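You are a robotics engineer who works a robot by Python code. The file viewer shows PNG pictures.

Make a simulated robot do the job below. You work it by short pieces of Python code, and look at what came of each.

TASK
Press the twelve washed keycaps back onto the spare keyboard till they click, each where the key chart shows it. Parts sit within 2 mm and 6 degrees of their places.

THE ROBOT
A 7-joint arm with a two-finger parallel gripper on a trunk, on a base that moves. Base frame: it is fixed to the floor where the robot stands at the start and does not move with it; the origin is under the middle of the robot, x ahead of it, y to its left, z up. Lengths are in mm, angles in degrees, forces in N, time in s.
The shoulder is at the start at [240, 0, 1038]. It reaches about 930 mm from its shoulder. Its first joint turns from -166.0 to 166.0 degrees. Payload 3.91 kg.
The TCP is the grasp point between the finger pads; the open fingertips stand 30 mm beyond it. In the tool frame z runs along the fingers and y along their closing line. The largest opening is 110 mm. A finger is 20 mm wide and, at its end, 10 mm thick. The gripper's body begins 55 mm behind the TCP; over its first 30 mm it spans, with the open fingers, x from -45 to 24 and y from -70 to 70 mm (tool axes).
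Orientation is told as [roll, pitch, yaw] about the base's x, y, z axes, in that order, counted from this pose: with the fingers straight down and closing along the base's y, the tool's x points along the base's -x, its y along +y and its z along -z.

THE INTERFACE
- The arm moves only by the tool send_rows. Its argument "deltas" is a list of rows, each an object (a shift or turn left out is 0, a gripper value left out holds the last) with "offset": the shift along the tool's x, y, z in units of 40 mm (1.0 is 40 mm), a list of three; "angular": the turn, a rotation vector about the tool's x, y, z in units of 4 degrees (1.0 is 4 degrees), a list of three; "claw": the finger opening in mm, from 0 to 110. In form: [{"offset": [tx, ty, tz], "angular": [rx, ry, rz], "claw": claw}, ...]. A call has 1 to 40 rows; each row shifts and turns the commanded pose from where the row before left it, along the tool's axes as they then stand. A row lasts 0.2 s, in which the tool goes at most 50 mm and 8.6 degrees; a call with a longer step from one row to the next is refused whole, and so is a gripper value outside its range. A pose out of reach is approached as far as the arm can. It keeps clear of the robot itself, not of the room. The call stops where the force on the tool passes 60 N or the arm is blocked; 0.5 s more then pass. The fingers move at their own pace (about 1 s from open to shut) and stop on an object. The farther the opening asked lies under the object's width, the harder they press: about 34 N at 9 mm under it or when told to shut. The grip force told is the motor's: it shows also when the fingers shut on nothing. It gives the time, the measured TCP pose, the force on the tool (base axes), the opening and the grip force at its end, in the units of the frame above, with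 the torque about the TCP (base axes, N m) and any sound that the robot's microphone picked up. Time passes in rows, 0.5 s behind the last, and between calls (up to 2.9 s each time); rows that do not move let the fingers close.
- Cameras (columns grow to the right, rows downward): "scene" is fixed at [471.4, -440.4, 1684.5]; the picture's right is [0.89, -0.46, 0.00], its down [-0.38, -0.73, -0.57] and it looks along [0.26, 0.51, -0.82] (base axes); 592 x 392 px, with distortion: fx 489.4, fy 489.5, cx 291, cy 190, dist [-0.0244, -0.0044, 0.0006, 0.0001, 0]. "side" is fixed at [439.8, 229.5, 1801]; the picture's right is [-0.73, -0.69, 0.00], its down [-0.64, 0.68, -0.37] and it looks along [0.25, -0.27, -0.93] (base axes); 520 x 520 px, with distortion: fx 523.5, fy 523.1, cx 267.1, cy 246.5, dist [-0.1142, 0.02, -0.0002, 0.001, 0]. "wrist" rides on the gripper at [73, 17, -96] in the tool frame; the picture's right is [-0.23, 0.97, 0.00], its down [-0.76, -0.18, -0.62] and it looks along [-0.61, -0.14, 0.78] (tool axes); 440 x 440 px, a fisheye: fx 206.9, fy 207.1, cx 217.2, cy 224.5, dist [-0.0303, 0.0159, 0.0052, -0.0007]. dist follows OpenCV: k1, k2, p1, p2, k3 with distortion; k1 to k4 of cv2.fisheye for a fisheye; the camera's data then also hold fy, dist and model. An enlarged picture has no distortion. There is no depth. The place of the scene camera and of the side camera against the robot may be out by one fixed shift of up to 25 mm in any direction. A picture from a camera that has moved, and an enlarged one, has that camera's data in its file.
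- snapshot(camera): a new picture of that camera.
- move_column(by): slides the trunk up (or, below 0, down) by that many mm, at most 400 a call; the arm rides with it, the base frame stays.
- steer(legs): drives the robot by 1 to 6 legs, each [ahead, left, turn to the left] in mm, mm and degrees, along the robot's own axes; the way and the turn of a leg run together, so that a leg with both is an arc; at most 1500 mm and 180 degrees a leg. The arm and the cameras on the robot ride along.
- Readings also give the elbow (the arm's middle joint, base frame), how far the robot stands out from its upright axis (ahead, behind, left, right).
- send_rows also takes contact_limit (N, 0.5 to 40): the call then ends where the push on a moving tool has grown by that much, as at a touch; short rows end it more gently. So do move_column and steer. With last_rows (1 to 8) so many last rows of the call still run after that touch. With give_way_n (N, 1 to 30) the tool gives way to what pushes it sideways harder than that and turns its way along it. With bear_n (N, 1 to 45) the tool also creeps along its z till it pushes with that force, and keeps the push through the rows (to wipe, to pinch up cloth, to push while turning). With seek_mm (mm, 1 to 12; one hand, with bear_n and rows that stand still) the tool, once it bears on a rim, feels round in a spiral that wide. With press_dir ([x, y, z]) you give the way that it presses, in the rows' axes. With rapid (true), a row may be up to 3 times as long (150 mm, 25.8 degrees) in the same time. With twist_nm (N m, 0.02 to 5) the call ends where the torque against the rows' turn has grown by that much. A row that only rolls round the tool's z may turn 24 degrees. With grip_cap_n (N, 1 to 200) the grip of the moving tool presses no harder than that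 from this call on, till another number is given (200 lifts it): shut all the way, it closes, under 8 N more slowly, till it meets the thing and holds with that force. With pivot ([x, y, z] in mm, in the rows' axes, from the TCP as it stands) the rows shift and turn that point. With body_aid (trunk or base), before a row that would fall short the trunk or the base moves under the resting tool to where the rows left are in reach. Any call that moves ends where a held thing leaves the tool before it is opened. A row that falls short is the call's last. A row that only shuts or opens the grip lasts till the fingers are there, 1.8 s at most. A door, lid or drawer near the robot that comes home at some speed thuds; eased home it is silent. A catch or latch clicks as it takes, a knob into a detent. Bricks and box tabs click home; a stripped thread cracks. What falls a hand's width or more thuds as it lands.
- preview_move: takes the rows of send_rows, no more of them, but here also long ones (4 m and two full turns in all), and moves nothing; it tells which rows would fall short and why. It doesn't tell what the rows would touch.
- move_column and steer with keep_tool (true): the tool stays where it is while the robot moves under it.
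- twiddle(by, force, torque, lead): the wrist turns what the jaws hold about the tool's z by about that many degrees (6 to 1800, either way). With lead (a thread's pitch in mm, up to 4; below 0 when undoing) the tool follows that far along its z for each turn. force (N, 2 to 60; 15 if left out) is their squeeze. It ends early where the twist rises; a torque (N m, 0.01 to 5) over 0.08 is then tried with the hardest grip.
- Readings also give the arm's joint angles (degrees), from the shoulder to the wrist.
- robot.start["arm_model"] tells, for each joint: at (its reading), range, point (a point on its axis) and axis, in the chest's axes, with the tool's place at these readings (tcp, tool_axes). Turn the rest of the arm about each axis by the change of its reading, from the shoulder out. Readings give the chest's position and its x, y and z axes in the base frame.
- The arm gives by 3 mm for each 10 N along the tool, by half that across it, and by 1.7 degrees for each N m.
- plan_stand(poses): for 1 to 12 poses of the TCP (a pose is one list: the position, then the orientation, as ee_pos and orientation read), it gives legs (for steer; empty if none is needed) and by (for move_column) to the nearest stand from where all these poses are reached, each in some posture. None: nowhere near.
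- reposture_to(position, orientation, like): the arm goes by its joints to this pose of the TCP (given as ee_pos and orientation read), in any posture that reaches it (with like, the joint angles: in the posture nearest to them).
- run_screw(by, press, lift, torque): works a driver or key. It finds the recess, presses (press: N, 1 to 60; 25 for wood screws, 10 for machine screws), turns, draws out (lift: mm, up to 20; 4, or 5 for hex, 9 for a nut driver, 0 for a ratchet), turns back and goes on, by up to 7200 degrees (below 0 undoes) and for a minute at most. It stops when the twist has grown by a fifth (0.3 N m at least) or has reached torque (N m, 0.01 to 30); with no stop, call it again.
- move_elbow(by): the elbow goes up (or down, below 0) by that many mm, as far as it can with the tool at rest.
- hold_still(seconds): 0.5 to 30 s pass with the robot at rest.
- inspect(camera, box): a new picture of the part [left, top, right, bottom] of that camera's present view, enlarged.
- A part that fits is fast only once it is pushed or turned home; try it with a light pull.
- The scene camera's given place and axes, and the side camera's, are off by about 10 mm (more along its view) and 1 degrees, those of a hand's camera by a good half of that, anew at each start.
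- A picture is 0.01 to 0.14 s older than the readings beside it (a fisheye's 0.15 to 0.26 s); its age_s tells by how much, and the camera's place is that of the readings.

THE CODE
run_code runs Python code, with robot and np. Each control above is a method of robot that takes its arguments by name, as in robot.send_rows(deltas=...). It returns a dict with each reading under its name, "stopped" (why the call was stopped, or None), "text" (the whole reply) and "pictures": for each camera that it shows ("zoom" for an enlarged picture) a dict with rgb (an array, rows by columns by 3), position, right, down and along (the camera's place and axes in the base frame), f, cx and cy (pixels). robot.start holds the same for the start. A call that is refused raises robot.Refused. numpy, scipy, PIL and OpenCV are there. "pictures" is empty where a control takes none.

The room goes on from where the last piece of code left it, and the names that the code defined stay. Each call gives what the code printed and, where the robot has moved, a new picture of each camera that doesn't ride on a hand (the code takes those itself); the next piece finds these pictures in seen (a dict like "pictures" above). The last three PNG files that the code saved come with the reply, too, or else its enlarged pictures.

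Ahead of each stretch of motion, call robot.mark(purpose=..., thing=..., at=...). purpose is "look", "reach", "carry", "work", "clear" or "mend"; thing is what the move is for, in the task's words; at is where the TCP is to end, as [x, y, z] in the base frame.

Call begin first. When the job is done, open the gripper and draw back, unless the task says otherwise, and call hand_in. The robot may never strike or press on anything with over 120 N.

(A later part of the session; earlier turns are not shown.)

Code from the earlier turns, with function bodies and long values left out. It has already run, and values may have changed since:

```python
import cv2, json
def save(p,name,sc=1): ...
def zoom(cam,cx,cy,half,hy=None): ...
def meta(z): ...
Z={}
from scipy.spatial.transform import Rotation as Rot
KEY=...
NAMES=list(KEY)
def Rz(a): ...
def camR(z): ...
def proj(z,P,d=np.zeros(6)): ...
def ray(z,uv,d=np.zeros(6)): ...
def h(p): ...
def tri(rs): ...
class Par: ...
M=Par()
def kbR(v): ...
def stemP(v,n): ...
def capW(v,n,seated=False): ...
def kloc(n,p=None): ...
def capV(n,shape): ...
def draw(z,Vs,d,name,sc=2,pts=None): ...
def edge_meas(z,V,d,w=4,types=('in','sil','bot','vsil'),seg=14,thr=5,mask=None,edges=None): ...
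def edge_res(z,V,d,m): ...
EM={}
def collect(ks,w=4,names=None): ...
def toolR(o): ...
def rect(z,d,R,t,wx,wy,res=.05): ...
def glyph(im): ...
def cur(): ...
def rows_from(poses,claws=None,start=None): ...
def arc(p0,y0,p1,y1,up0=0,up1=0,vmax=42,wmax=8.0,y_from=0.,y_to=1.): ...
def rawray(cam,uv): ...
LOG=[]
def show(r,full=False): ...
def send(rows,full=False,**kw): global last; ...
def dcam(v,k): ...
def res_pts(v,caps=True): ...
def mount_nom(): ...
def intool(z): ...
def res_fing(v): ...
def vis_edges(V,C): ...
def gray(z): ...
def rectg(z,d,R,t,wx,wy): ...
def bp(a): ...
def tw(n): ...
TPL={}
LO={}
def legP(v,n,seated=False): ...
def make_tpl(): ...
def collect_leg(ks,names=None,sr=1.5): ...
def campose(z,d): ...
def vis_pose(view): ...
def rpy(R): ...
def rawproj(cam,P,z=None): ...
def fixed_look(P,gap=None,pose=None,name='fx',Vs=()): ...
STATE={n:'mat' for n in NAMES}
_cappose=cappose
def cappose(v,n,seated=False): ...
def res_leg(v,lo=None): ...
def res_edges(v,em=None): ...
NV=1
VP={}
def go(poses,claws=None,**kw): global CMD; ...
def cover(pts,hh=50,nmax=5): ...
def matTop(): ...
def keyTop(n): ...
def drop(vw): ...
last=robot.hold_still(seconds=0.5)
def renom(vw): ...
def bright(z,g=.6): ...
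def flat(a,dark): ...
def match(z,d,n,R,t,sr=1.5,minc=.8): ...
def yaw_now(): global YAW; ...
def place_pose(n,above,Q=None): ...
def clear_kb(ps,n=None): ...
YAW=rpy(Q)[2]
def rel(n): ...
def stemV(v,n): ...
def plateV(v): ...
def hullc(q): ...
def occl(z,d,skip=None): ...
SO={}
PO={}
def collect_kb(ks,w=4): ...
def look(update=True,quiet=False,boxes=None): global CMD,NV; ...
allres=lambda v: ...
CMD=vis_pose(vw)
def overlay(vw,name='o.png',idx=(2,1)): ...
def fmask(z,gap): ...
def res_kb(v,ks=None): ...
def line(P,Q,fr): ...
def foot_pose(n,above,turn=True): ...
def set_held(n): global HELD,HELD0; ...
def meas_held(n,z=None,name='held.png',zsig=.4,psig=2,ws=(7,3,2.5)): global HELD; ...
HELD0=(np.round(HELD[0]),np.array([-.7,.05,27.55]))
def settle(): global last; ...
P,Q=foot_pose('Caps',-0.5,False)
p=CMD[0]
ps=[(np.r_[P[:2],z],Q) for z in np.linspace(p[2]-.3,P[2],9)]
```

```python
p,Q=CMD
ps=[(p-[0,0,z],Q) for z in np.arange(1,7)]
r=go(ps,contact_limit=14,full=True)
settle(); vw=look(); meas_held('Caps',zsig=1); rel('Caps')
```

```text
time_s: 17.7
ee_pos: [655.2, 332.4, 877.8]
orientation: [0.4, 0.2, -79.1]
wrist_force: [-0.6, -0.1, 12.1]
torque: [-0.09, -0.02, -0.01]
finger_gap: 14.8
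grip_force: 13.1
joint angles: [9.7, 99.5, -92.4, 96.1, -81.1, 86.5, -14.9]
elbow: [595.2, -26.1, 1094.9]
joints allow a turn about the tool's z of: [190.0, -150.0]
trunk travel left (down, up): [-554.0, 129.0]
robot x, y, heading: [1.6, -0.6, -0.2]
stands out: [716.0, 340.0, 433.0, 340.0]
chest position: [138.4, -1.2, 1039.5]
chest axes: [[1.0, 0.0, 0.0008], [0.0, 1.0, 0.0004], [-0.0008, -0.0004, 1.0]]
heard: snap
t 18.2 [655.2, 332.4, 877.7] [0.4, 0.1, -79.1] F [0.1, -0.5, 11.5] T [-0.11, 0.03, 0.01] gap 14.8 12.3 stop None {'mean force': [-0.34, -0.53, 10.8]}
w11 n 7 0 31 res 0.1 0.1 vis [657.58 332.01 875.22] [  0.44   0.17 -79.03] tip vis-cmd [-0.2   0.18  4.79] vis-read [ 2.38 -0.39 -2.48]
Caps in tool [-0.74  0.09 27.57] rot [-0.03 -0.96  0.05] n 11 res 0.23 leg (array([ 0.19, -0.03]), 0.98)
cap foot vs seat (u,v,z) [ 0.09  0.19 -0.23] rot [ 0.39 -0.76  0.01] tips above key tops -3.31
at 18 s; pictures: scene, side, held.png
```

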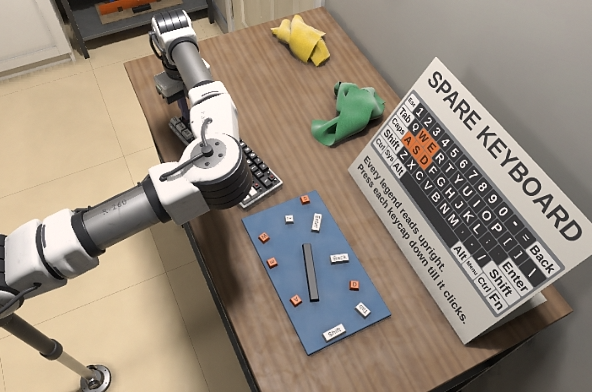

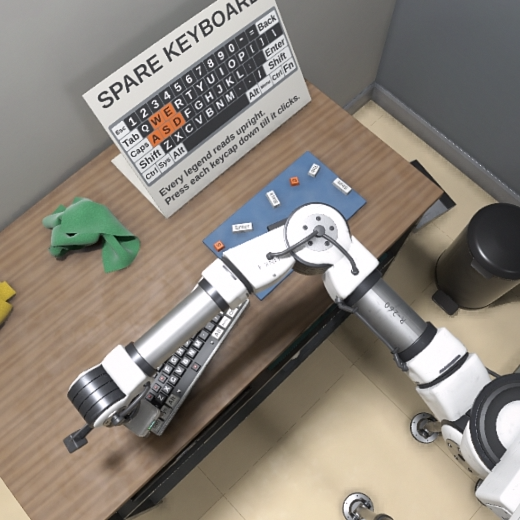

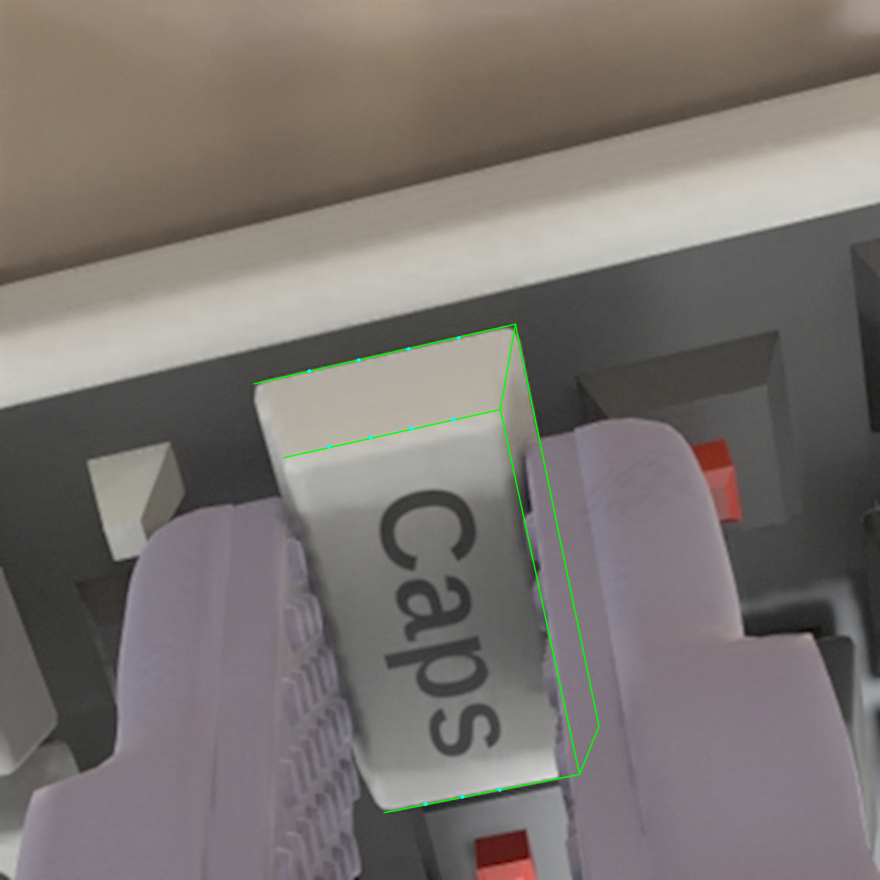

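```python
act=CMD; CMD=(act[0]-[0,0,5.1],act[1])
ps=[(act[0]+[0,0,z],act[1]) for z in (-2.5,0,1.1,1.1,1.1,1.1)]
r=go(ps)
vw=look(update=False); print('rise',VP[vw][0]-act[0])
```

```text
t 19.5 [655.2, 332.5, 877.8] [0.2, 0.1, -79.1] F [-0.4, 0.7, -3.0] T [-0.03, -0.01, -0.01] gap 14.9 12.9 stop None {'mean force': [-0.22, 0.62, -2.47], "joints allow a turn about the tool's z of": [190.0, -150.0]}
w12 n 8 0 37 res 0.12 0.16 vis [657.62 332.07 875.21] [  0.29   0.16 -79.05] tip vis-cmd [-0.04  0.03 -1.11] vis-read [ 2.42 -0.43 -2.59]
rise [ 0.05  0.05 -0.01]
at 20 s; pictures: scene, side, 111_zoom.png, 112_zoom.png, 113_zoom.png
```

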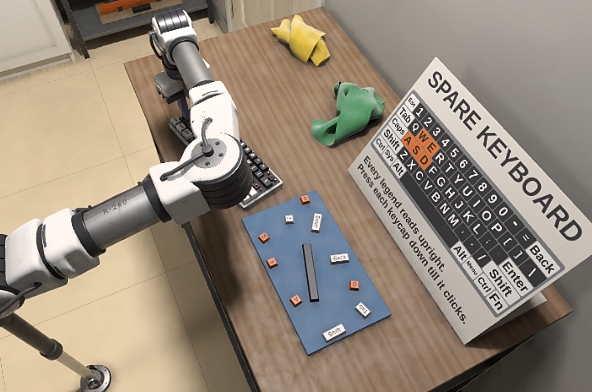

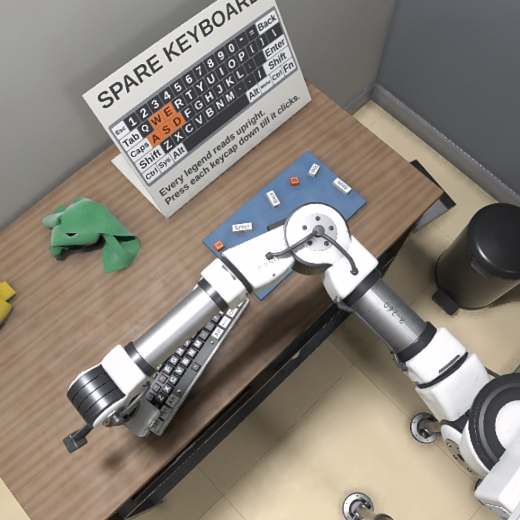

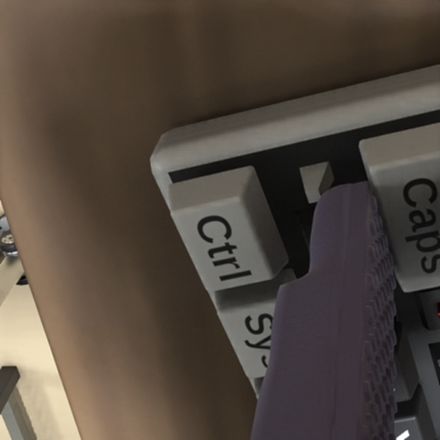

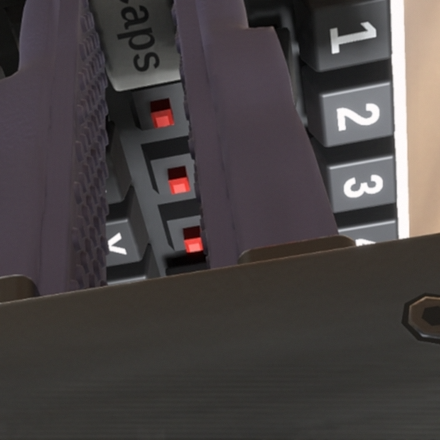

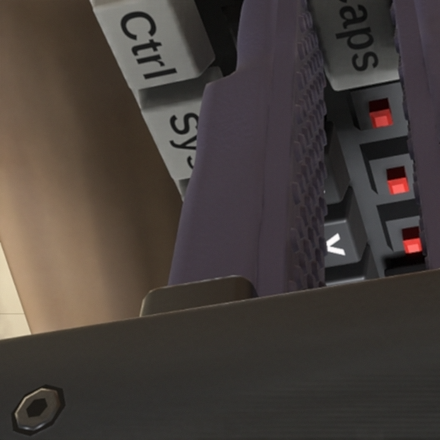

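```python
L3=lambda p:[round(float(x),1) for x in p]
TH=lambda n:('space bar' if n=='Space' else n)+' keycap'
KOFF={}
def grasp_pose(n,d):
    return np.r_[M.v[n][:2],matTop()-d+30],toolR([0,0,M.v[n][2]+KOFF[n]])
def release(n,to=21):
    robot.mark(purpose='clear',thing=TH(n),at=L3(CMD[0]))
    go([CMD],[to]); STATE[n]='on'
def approach(n,k=0,claw=26,d=3.2):
    global YAW
    KOFF[n]=k; y1=M.v[n][2]+k; P,Q=grasp_pose(n,-3.5)
    ps=arc(CMD[0],yaw_now(),P,y1,55,70,y_from=.1,y_to=.92)
    ck=clear_kb(ps); rows=rows_from(ps,None,CMD); pv=robot.preview_move(deltas=rows)['text']; print(len(ps),pv,'min clear',ck[2:].min())
    assert pv.startswith('every row') and ck[2:].min()>8
    robot.mark(purpose='reach',thing=TH(n),at=L3(grasp_pose(n,d)[0]))
    go(ps,[None,None]+[claw]*(len(ps)-2)); YAW=y1
    settle(); vw=look(); refit_cap(n,vw)
def refit_cap(n,vw):
    k=vw+'_0'; old=M.v[n].copy(); y=bright(Z[k]); d=dcam(M.v,k); H=Par(); H.add('x',old,[1,1,.7])
    def VV(v): return capV(n,M.v['shape'])@Rz(v['x'][2]).T+[v['x'][0],v['x'][1],matTop()-.65]
    m=edge_meas(y,VV(H.v),d,w=5,thr=2.5,mask=Z[k]['mask'])
    H.solve(lambda v:edge_res(y,VV(v),d,m)/1.5,['x'],loss='cauchy')
    print(n,'seen vs model',H.v['x']-old,len(m)); draw(y,[capW(M.v,n)],d,'pre.png',pts=m[:,3:5])
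release('Caps'); approach('Esc')
```

```text
t 20.3 [656.2, 331.1, 879.3] [0.2, 0.1, -79.1] F [-0.3, -0.4, 0.4] T [0.01, 0.0, 0.01] gap 20.9 0.1 stop None {'mean force': [-0.03, 0.17, -1.53], "joints allow a turn about the tool's z of": [190.0, -150.0]}
13 every row is in reach min clear 43.23474418649862
t 23.4 [729.0, -10.0, 870.8] [-0.1, 0.4, -22.8] F [-0.4, 0.5, -0.9] T [0.01, -0.02, -0.02] gap 25.8 0.1 stop None {"joints allow a turn about the tool's z of": [280.0, -60.0]}
t 23.9 [728.8, -10.1, 871.0] [-0.1, 0.2, -22.9] F [-0.6, 0.4, -0.8] T [-0.03, -0.02, -0.01] gap 25.8 0.0 stop None {'mean force': [0.25, 0.1, 0.13]}
w13 n 21 13 9 res 0.07 0.18 vis [729.04 -10.39 870.22] [ -0.04   0.51 -22.86] tip vis-cmd [-0.22 -0.34  1.54] vis-read [ 0.24 -0.29 -0.78]
Esc seen vs model [-0.01 -0.04  0.02] 21
at 24 s; pictures: scene, side, pre.png
```

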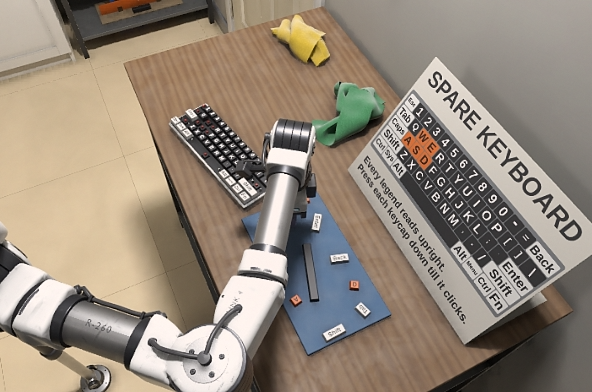

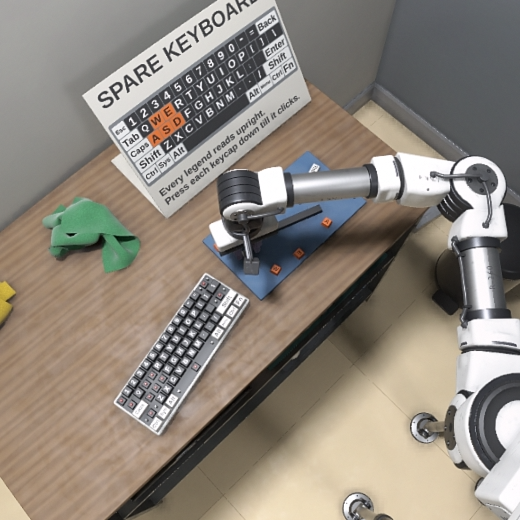

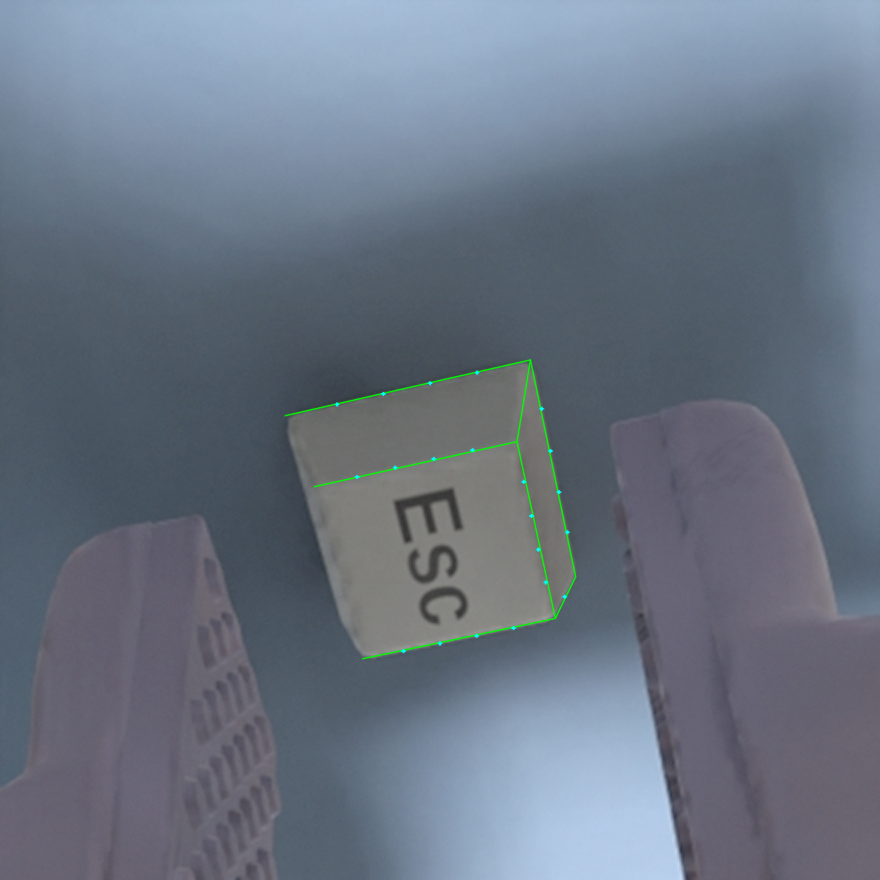

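```python
def grasp(n,d=3.2,f=15):
    global HELD,HELD0
    Q=CMD[1]; P=np.r_[M.v[n][:2],matTop()-d]-Q[:,2]*30
    ps=line(P,Q,[.5,.9,1])
    go(ps+ps[-1:],[None,None,None,0],grip_cap_n=f)
    set_held(n); look(); set_held(n); print('depth',round(30-HELD0[1][2]+.65,2)); meas_held(n)
def carry(n,above=9.5):
    global YAW
    y1=M.v['kb'][3]+KOFF[n]; P,Q=place_pose(n,above)
    ps=arc(CMD[0],yaw_now(),P,y1,80,50,y_from=.1,y_to=.88)
    ck=clear_kb(ps,n); rows=rows_from(ps,None,CMD); pv=robot.preview_move(deltas=rows)['text']; print(len(ps),pv,'clear',ck[:3],ck[-4:])
    assert pv.startswith('every row') and ck[:-2].min()>8
    robot.mark(purpose='carry',thing=TH(n),at=L3(place_pose(n,2)[0]))
    go(ps); YAW=y1
    settle(); look(); meas_held(n); rel(n)
grasp('Esc',3.0)
```

```text
t 26.0 [729.3, -9.0, 864.5] [-0.4, 0.2, -22.8] F [0.3, 2.0, 5.2] T [0.07, -0.07, 0.0] gap 14.2 12.1 stop None {"joints allow a turn about the tool's z of": [280.0, -60.0]}
w14 n 22 5 20 res 0.12 0.12 vis [729.56  -9.25 863.32] [ -0.39   0.4  -22.81] tip vis-cmd [0.3  0.58 1.13] vis-read [ 0.26 -0.25 -1.18]
depth 1.86
Esc in tool [ 0.13 -0.07 28.75] rot [-0.03 -1.16  0.05] n 12 res 0.09 leg (array([ 0.03, -0.01]), 0.98)
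at 26 s; pictures: scene, side, held.png
```

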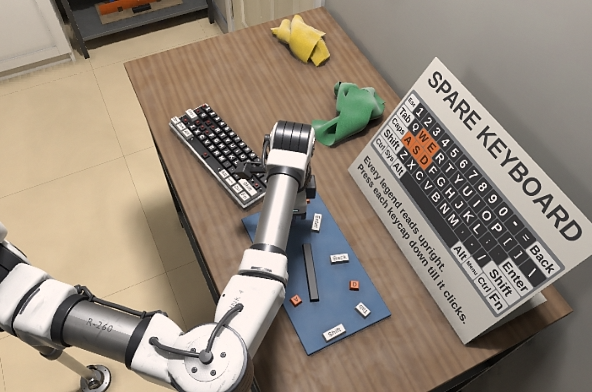

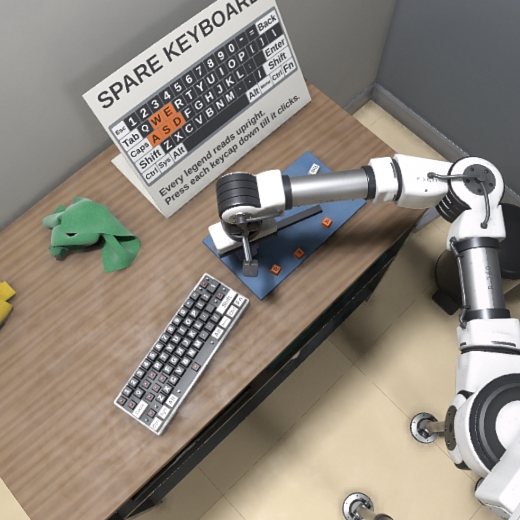

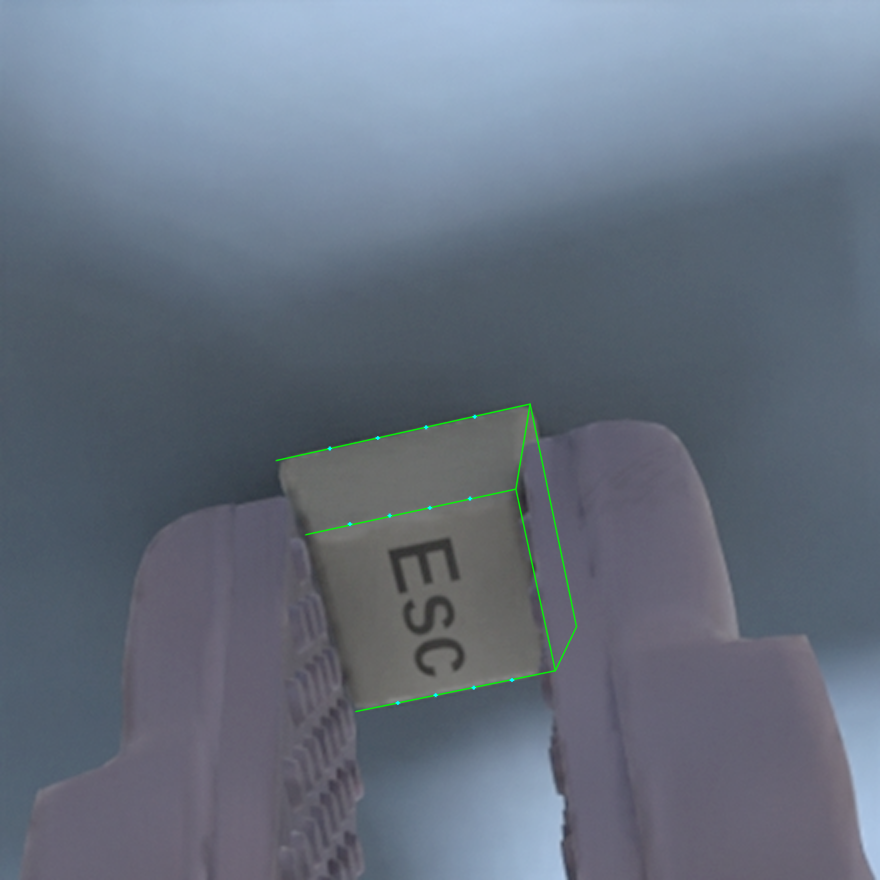

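```python
CMD=(VP['w14'][2]-[0,0,.5],VP['w14'][3])
carry('Esc')
```

```text
13 every row is in reach clear [47.87 47.47 42.82] [38.72 27.69 10.19  0.1 ]
t 26.9 [725.8, 14.8, 914.0] [-0.5, -0.3, -26.1] F [-0.2, 0.6, 0.0] T [0.01, -0.01, 0.02] gap 0.0 22.5 stop stopped in row 3: the held thing left the tool; the commanded pose is now the measured one {"joints allow a turn about the tool's z of": [280.0, -70.0], 'stopped in row 3': 'the held thing left the tool; the commanded pose is now the measured one'}
t 27.4 [725.7, 14.7, 914.1] [-0.3, -0.2, -26.1] F [-1.2, 0.2, 0.3] T [-0.01, -0.02, 0.01] gap 0.0 22.4 stop None {'mean force': [0.03, -0.21, -0.04]}
w15 n 4 9 2 res 0.08 0.11 vis [727.21  14.2  913.34] [ -0.26  -0.16 -26.09] tip vis-cmd [  33.2  -331.46   27.17] vis-read [ 1.51 -0.5  -0.76]
Traceback (most recent call last):
  File "code9", line 21, in solve
    o=least_squares(f,np.concatenate([s.v[k] for k in keys]),jac=jac,x_scale='jac',max_nfev=nfev); setx(o.x)
  File "code9", line 13, in f
    setx(x); r=fun(s.v)
               ~~~^^^^^
  File "code27", line 16, in <lambda>
    f=lambda v:np.r_[edge_res(y,VV(v),M.v['w'],m)/1.5,(proj(y,LP(v),M.v['w'])[0]-lg[0])/.7 if lg else []]
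                     ~~~~~~~~^^^^^^^^^^^^^^^^^^^^
  File "code11", line 29, in edge_res
    i=m[:,0].astype(int); j=m[:,1].astype(int)
      ~^^^^^
IndexError: too many indices for array: array is 1-dimensional, but 2 were indexed
at 27 s; pictures: scene, side, 139_zoom.png, 140_zoom.png, 141_zoom.png
```

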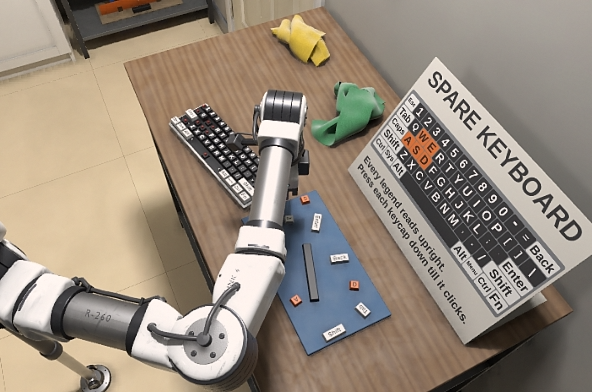

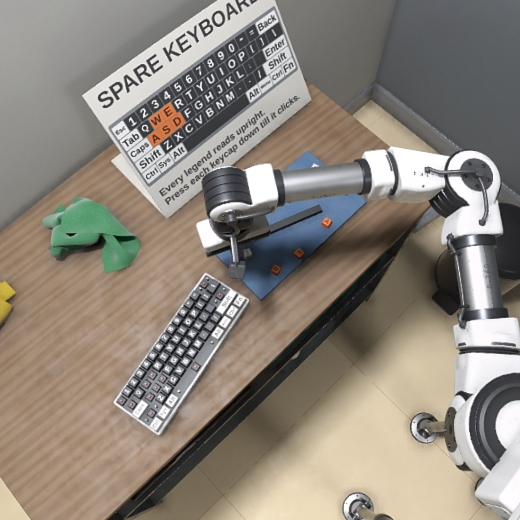

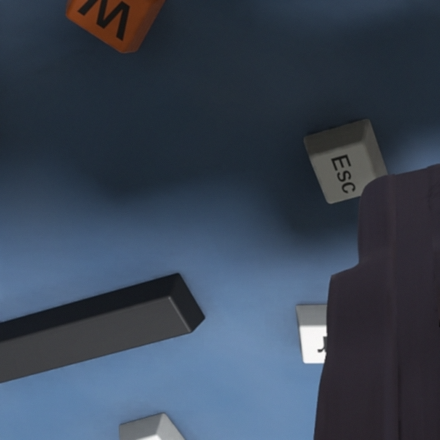

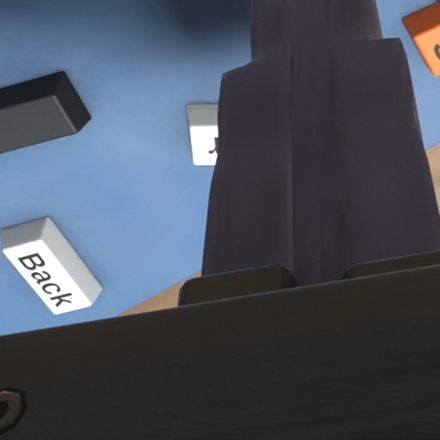

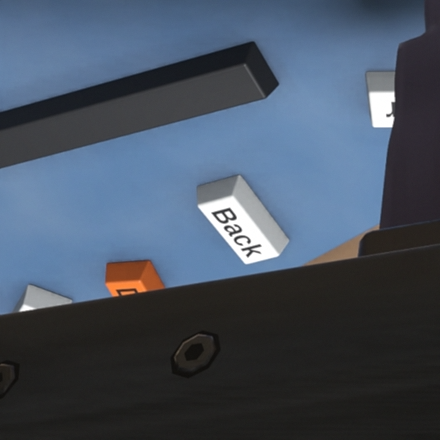

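```python
STATE['Esc']='lost'; YAW=-26.
def go(poses,claws=None,ok=False,**kw):
    global CMD
    r=send(rows_from(poses,claws,CMD),**kw); CMD=poses[-1]
    if r['stopped'] and not ok:
        CMD=cur(); raise RuntimeError(r['stopped'])
    return r
def show(r,full=False):
    if full: print(r['text']); return
    ex={k:v for k,v in r.items() if k not in robot.start and k!='pictures' and not k.startswith(('joints allow','stopped'))}
    print('t',r['time_s'],r['ee_pos'],r['orientation'],'F',r['wrist_force'],'gap',r['finger_gap'],r['grip_force'],'j7',r['joint angles'][6],'stop',r['stopped'] and r['stopped'][:60],ex)
def refit_cap(n,vw,idx=0,ws=(5,),sig=(1,1,.7),keep=False):
    k='%s_%d'%(vw,idx); old=M.v[n].copy(); y=bright(Z[k]); d=dcam(M.v,k); H=Par(); H.add('x',old,sig)
    def VV(v): return capV(n,M.v['shape'])@Rz(v['x'][2]).T+[v['x'][0],v['x'][1],matTop()-.65]
    for w in ws:
        m=edge_meas(y,VV(H.v),d,w=w,thr=2.5,mask=Z[k]['mask'])
        H.solve(lambda v:edge_res(y,VV(v),d,m)/1.5,['x'],loss='cauchy' if w<6 else 'soft')
    print(n,'seen vs model',H.v['x']-old,len(m))
    if keep: M.v[n]=H.v['x']
    draw(y,[capW(M.v,n)],d,'pre.png',pts=m[:,3:5])
vw=look(boxes=[(226,184,37),(272,196,50),(180,200,50),(200,170,37),(150,120,55),(300,110,55),(350,120,50),(120,215,50)])
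refit_cap('Esc',vw,3,(10,5,3),(3,3,5),True)
z=Z[vw+'_0']; save(bright(z),'tips.png',2)
```

```text
w16 n 48 12 20 res 0.07 0.18 vis [727.24  14.16 913.53] [ -0.24  -0.07 -26.12] tip vis-cmd [-0.01 -0.01  0.19] vis-read [ 1.54 -0.54 -0.57]
Esc seen vs model [-0.2  -0.26 -0.08] 19
at 27 s; pictures: pre.png, tips.png
```

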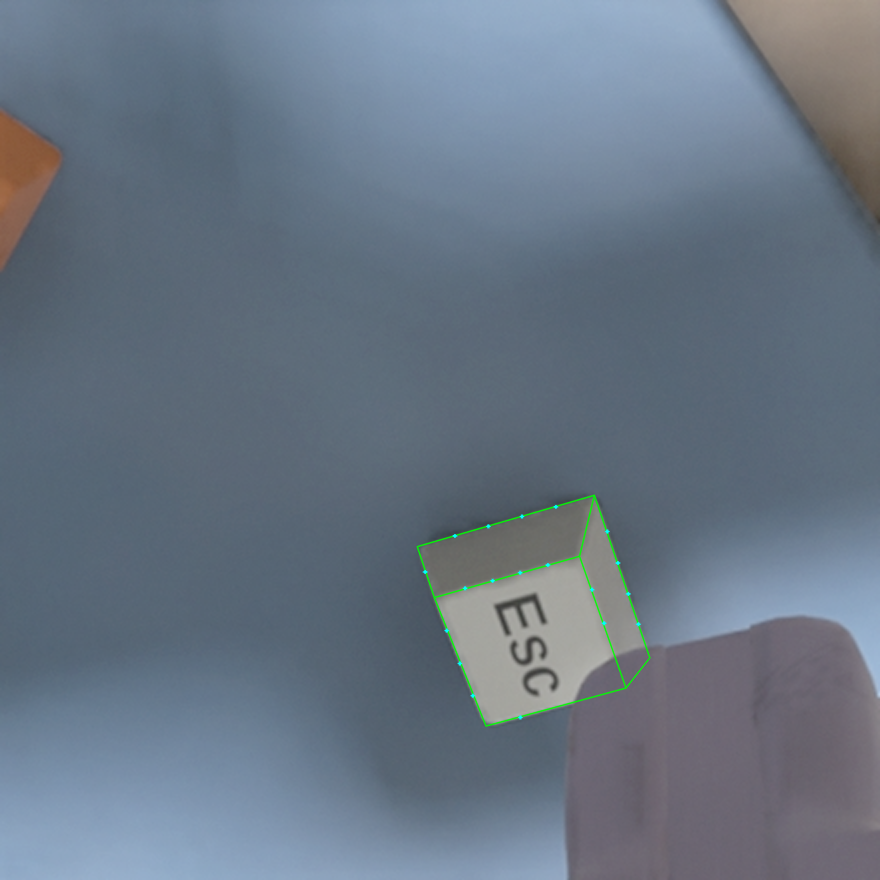

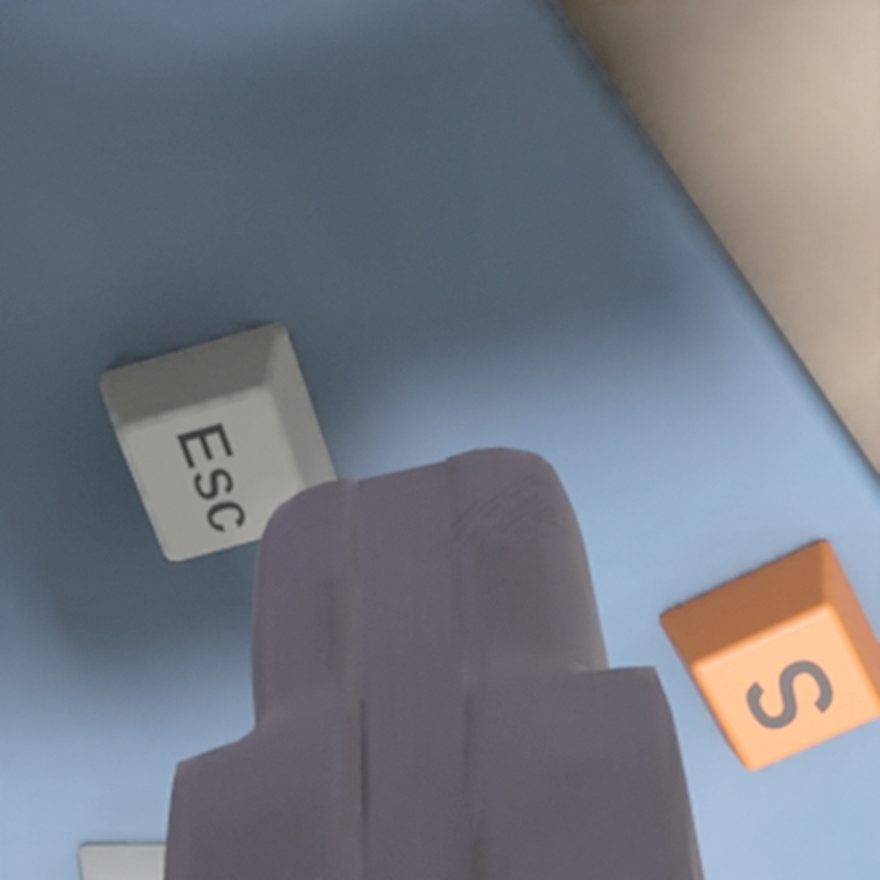

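```python
for a in [a for a in LO if a[1]=='Esc']: LO.pop(a)
for a in [a for a in EM if a[1]=='Esc']: EM.pop(a)
STATE['Esc']='mat'
P,Q=grasp_pose('Esc',2.5)
robot.mark(purpose='mend',thing=TH('Esc'),at=L3(grasp_pose('Esc',3.8)[0]))
ps=arc(CMD[0],yaw_now(),P,M.v['Esc'][2],-5,35,vmax=13)
go(ps,[26]*len(ps)); settle(); look()
def grasp(n,d=3.8,f=12,w=20):
    global HELD,HELD0
    Q=CMD[1]; P=np.r_[M.v[n][:2],matTop()-d]-Q[:,2]*30
    ps=line(P,Q,[.8,1])
    go(ps+ps[-1:],[w,w,w]); go(ps[-1:],[0],grip_cap_n=f)
    set_held(n); look(); set_held(n); print('depth',round(30-HELD0[1][2]+.65,2)); meas_held(n)
grasp('Esc')
```

```text
t 29.4 [728.9, -10.4, 863.5] [-0.3, -0.1, -23.1] F [0.6, -0.4, 0.7] gap 26.1 0.3 j7 -105.0 stop None {}
t 29.9 [728.9, -10.3, 863.7] [-0.2, -0.1, -23.1] F [0.2, 0.4, 0.4] gap 26.1 0.1 j7 -105.0 stop None {'mean force': [0.07, 0.11, -0.19]}
w17 n 15 9 21 res 0.08 0.12 vis [728.99 -10.97 862.31] [ -0.2    0.   -23.11] tip vis-cmd [ 0.17 -0.87 -0.37] vis-read [ 0.09 -0.67 -1.39]
t 30.6 [728.0, -9.7, 863.4] [-0.2, -0.1, -23.1] F [0.2, -0.4, 0.8] gap 21.8 0.0 j7 -104.8 stop None {}
t 31.8 [726.8, -8.4, 865.0] [-0.3, -0.2, -23.1] F [-0.9, -0.7, 4.7] gap 13.9 10.5 j7 -104.7 stop None {'mean force': [-0.07, -0.23, 1.73]}
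w18 n 22 5 20 res 0.1 0.14 vis [728.44  -9.83 863.62] [ -0.24  -0.11 -23.13] tip vis-cmd [-0.33  0.24  2.24] vis-read [ 1.64 -1.43 -1.38]
depth 1.56
Esc in tool [-0.43 -0.07 29.05] rot [-0.02 -0.55  0.04] n 10 res 0.11 leg (array([ 0.02, -0.01]), 0.98)
at 32 s; pictures: scene, side, held.png
```

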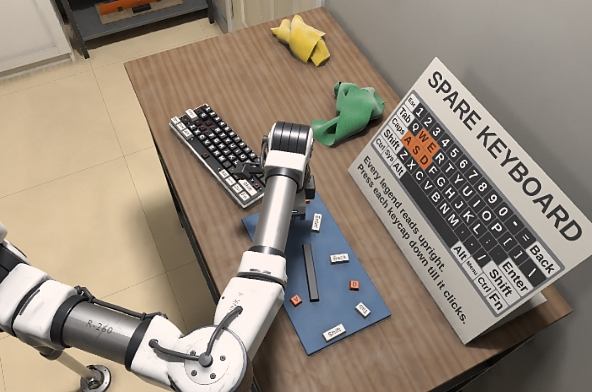

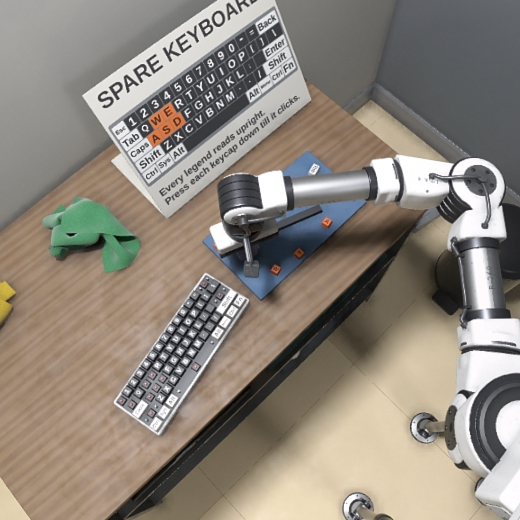

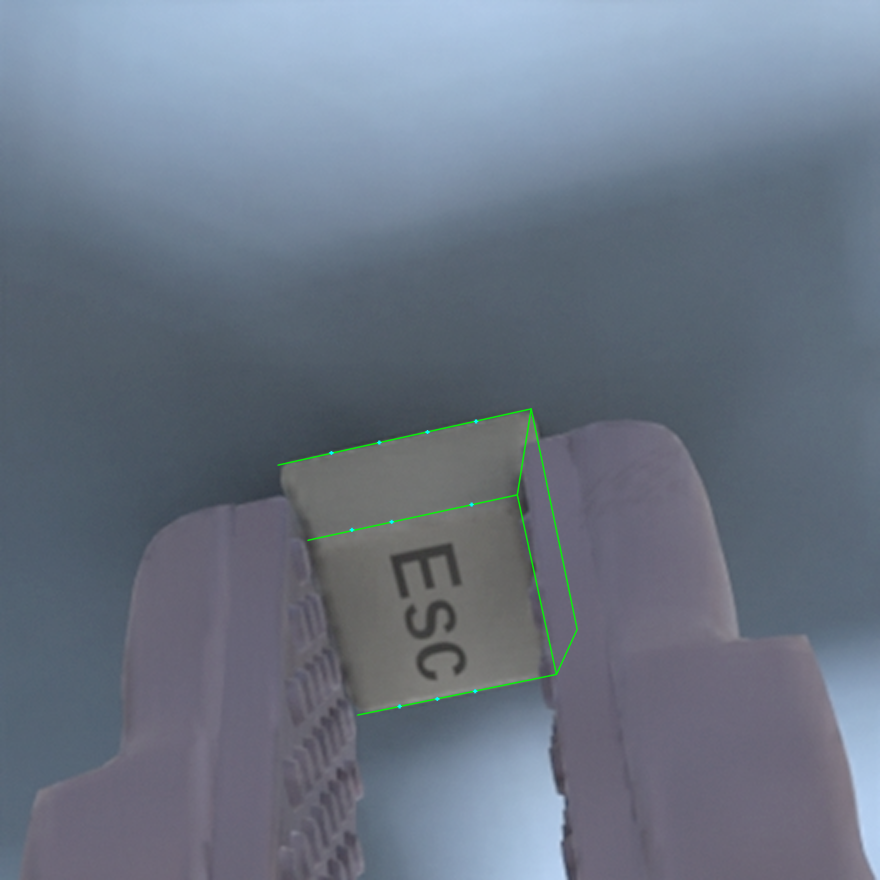

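```python
CMD=(VP['w18'][2],VP['w18'][3])
settle()
go([CMD]*3,[0]*3,grip_cap_n=4); settle()
vw=look(update=False); print('depth',matTop()-(VP[vw][0][2]-30)); meas_held('Esc',zsig=2)
```

```text
t 32.3 [726.8, -8.4, 865.0] [-0.3, -0.2, -23.1] F [0.1, -0.5, 4.5] gap 13.9 10.0 j7 -104.7 stop None {'mean force': [-0.02, -0.07, 4.17]}
t 33.2 [728.3, -10.2, 864.3] [-0.2, -0.2, -23.1] F [0.1, 0.5, 1.6] gap 14.8 5.3 j7 -104.7 stop None {'mean force': [0.04, -0.2, 3.74]}
t 33.7 [728.3, -10.2, 864.3] [-0.2, -0.2, -23.1] F [0.0, 1.1, 3.3] gap 14.8 5.9 j7 -104.7 stop None {'mean force': [0.23, 0.15, 2.78]}
w19 n 21 5 20 res 0.11 0.15 vis [728.48  -9.86 862.67] [ -0.2   -0.2  -23.15] tip vis-cmd [-0.23  0.2   1.28] vis-read [ 0.18  0.34 -1.63]
depth 2.515844131193262
Esc in tool [-0.38 -0.07 28.15] rot [-0.03 -0.47  0.06] n 12 res 0.07 leg (array([ 0.02, -0.01]), 0.99)
at 34 s; pictures: scene, side, held.png
```

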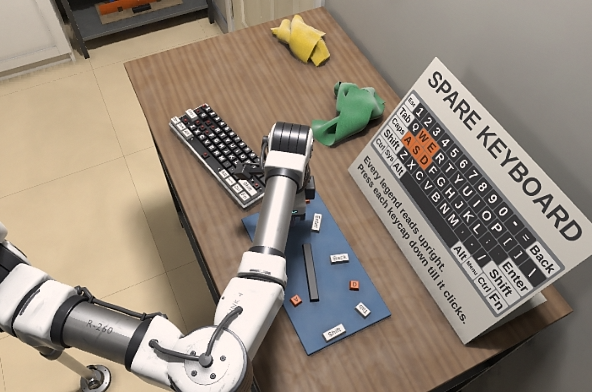

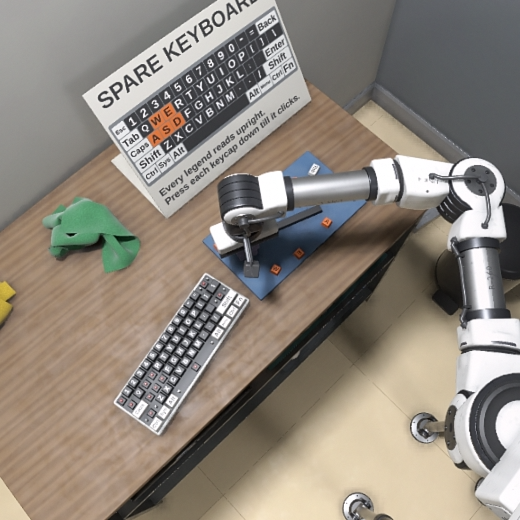

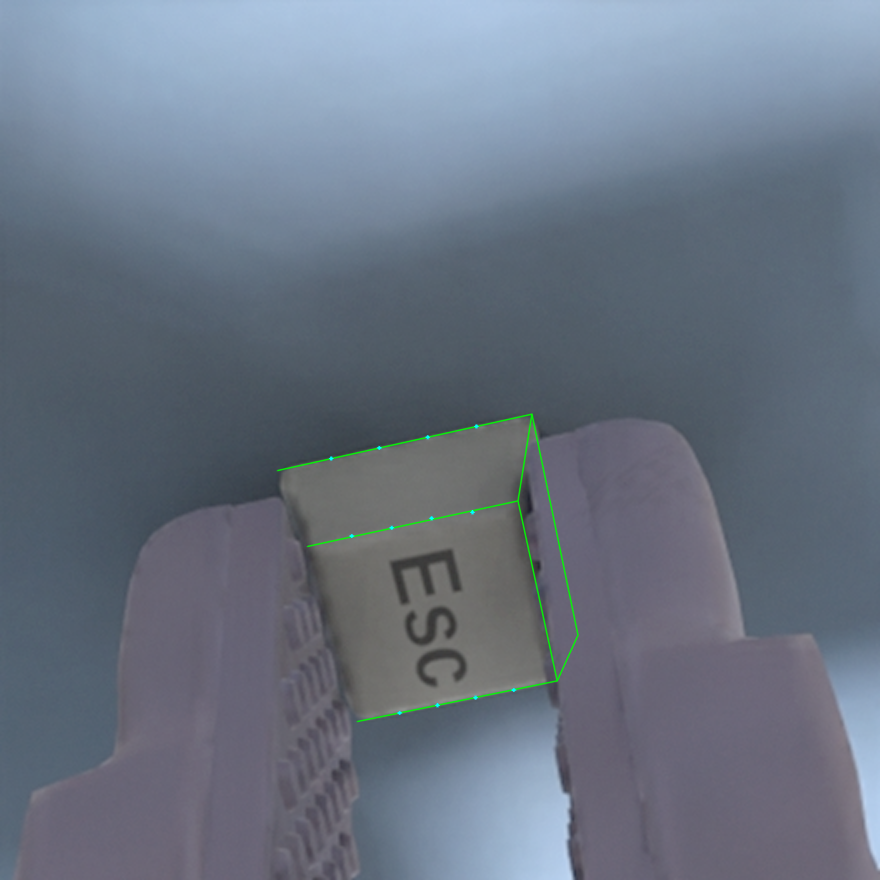

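```python
def loose(n,k,t0):
    z=Z[k]; y=bright(intool(z)); y['mask']=fmask(z,z['gap']); R0_=HELD0[0]; H=Par(); H.add('x',np.zeros(6),[1.5,1,.2,3,3,3])
    pose=lambda v:(Rot.from_rotvec(np.radians(v['x'][3:])).as_matrix()@R0_,np.array(t0)+v['x'][:3])
    VV=lambda v:capV(n,M.v['shape'])@pose(v)[0].T+pose(v)[1]
    LP=lambda v:pose(v)[1]+pose(v)[0][:,2]*M.v['leg'][2]
    for w in (4,2.5):
        m=edge_meas(y,VV(H.v),M.v['w'],w=w,thr=2.5,mask=y['mask']); lg=match(y,M.v['w'],n,pose(H.v)[0],LP(H.v),2.,.6)
        H.solve(lambda v:np.r_[edge_res(y,VV(v),M.v['w'],m)/.3,(proj(y,LP(v),M.v['w'])[0]-lg[0])/.5],['x'],loss='cauchy')
    print(k,pose(H.v)[1],H.v['x'][3:],H.sd['x'][3:])
for k,t in(('w14_0',[.13,0,28.75]),('w18_0',[-.4,0,29.05]),('w19_0',[-.4,0,28.15])): loose('Esc',k,t)
for k in('w5_0','w7_0','w9_0','w11_0'): loose('Caps',k,[-.7,0,27.58])
for l in LOG[-7:]: print(l['time_s'],l['wrist_force'],l['torque'])
save(np.hstack([cv2.resize(bright(Z[k],.45)['rgb'][150:420,110:320],None,fx=2.5,fy=2.5,interpolation=cv2.INTER_CUBIC) for k in('w5_0','w18_0','w19_0')]),'cmp.png')
```

```text
w14_0 [ 0.16 -0.07 28.73] [-0.23 -1.58  0.18] [2.2  0.22 1.17]
w18_0 [-0.39 -0.07 29.  ] [ 0.11 -0.78  0.38] [2.38 0.24 1.25]
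w19_0 [-0.33 -0.07 28.11] [-0.25 -0.81  0.05] [2.19 0.25 1.2 ]
w5_0 [-0.78  0.1  27.68] [-0.47 -0.49  0.15] [2.24 0.2  1.23]
w7_0 [-0.82  0.1  27.83] [-0.58 -0.97  0.05] [2.21 0.18 1.11]
w9_0 [-0.84  0.11 27.83] [-0.57 -1.08  0.07] [2.3  0.19 1.13]
w11_0 [-0.84  0.09 27.78] [-0.55 -1.23  0.12] [2.18 0.17 1.07]
23.4 [-0.4, 0.5, -0.9] [0.01, -0.02, -0.02]
26.0 [0.3, 2.0, 5.2] [0.07, -0.07, 0.0]
26.9 [-0.2, 0.6, 0.0] [0.01, -0.01, 0.02]
29.4 [0.6, -0.4, 0.7] [-0.04, 0.04, 0.01]
30.6 [0.2, -0.4, 0.8] [-0.01, -0.01, 0.01]
31.8 [-0.9, -0.7, 4.7] [-0.01, -0.01, -0.04]
33.2 [0.1, 0.5, 1.6] [0.01, -0.03, -0.01]
at 34 s; pictures: cmp.png
```

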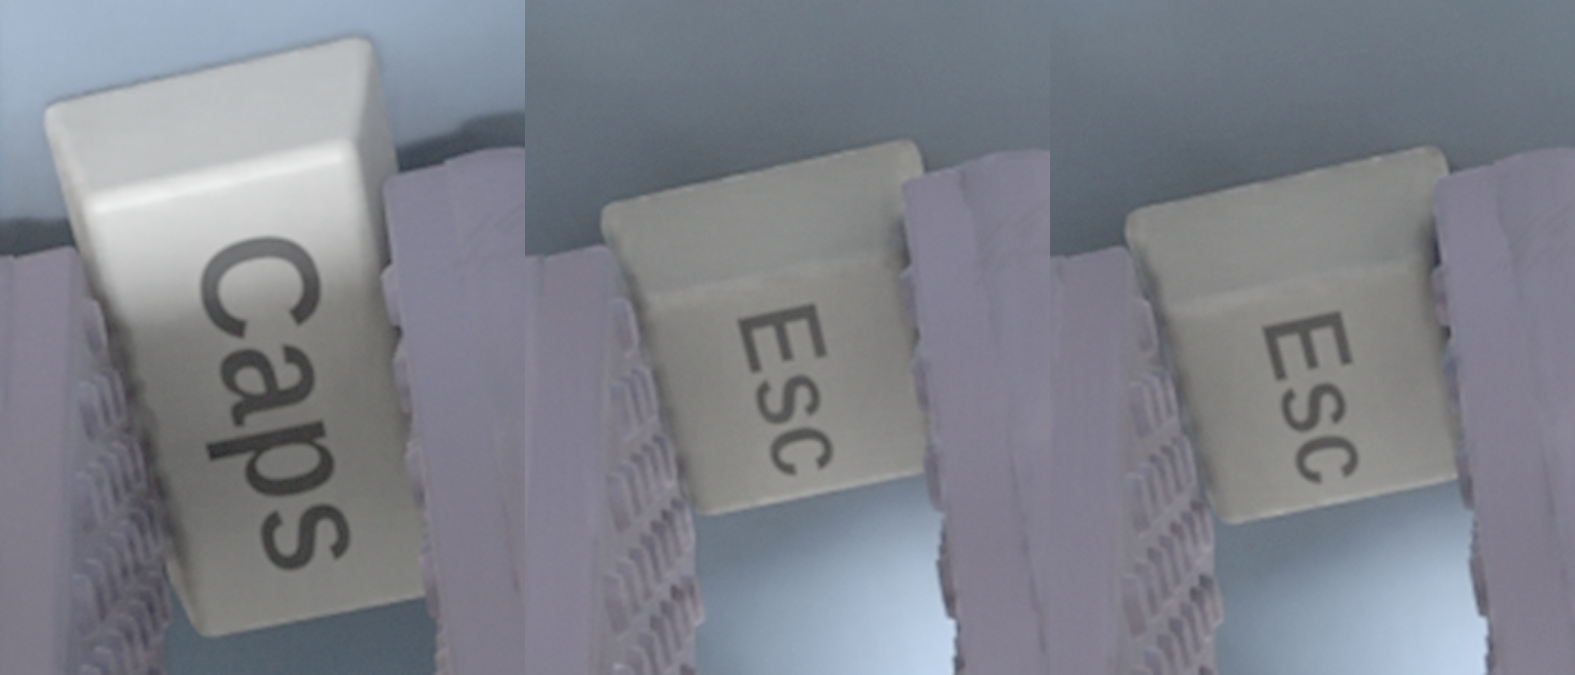

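```python
GX={n:(9.5 if KEY[n][2]==1 else 0.) for n in NAMES}; GP={n:(4. if KEY[n][2]==1 else 0.) for n in NAMES}
Ry=lambda a:Rot.from_euler('y',a,degrees=True).as_matrix()
def grasp_pose(n,d,Q=None):
    if Q is None: Q=toolR([0,0,M.v[n][2]+KOFF[n]])@Ry(-GP[n])
    return np.r_[M.v[n][:2],matTop()-d]-Q@[GX[n],0,30],Q
def set_held(n):
    global HELD,HELD0
    R,t=_cappose(M.v,n); Rh=CMD[1].T@R; th=CMD[1].T@(t-CMD[0]); th[1]=0.
    HELD=HELD0=(Rh,th); STATE[n]='held'
def tipz(): return min((CMD[0]+CMD[1]@[x,0,30])[2] for x in(-9.7,9.7))
def close_on(n,f):
    go([CMD],[0],grip_cap_n=f); settle()
    set_held(n); look(); set_held(n); print('depth',round(matTop()-tipz(),2)); meas_held(n)
q,Qv=VP['w19'][:2]; c=q+Qv@HELD[1]; print(c,M.v['Esc']); M.v['Esc']=np.r_[c[:2],rpy(Qv)[2]]; STATE['Esc']='mat'
P,Q=grasp_pose('Esc',3.6)
robot.mark(purpose='mend',thing=TH('Esc'),at=L3(P))
def lerp(P,Q,fr,start=None):
    p,R=start or CMD; rv=Rot.from_matrix(Q@R.T).as_rotvec()
    return [(p+(P-p)*f,Rot.from_rotvec(rv*f).as_matrix()@R) for f in fr]
ps=[CMD]+lerp(P,Q,[.3,.75,1,1])
go(ps,[21]*5)
close_on('Esc',10)
```

```text
[728.85 -10.21 834.52] [728.78 -10.21 -22.87]
t 35.3 [736.5, -13.0, 863.9] [-0.1, -4.1, -23.1] F [0.6, 0.7, 0.6] gap 20.7 0.1 j7 -103.9 stop None {}
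t 36.3 [736.3, -13.3, 864.1] [0.3, -4.2, -23.2] F [1.9, 0.4, -0.2] gap 14.6 8.1 j7 -104.0 stop None {'mean force': [-0.07, 0.15, -0.29]}
t 36.8 [736.3, -13.2, 864.1] [0.3, -4.2, -23.2] F [0.3, 0.3, 0.4] gap 14.6 7.6 j7 -104.0 stop None {'mean force': [0.01, 0.3, 0.15]}
w20 n 15 6 11 res 0.07 0.18 vis [735.1  -12.97 862.96] [  0.36  -4.02 -23.18] tip vis-cmd [-0.45  0.33  0.79] vis-read [-1.2   0.23 -1.14]
depth 2.83
Esc in tool [ 8.83 -0.02 27.81] rot [-0.17 -0.89  0.06] n 15 res 0.16 leg (array([ 0.04, -0.02]), 0.98)
at 37 s; pictures: scene, side, held.png
```

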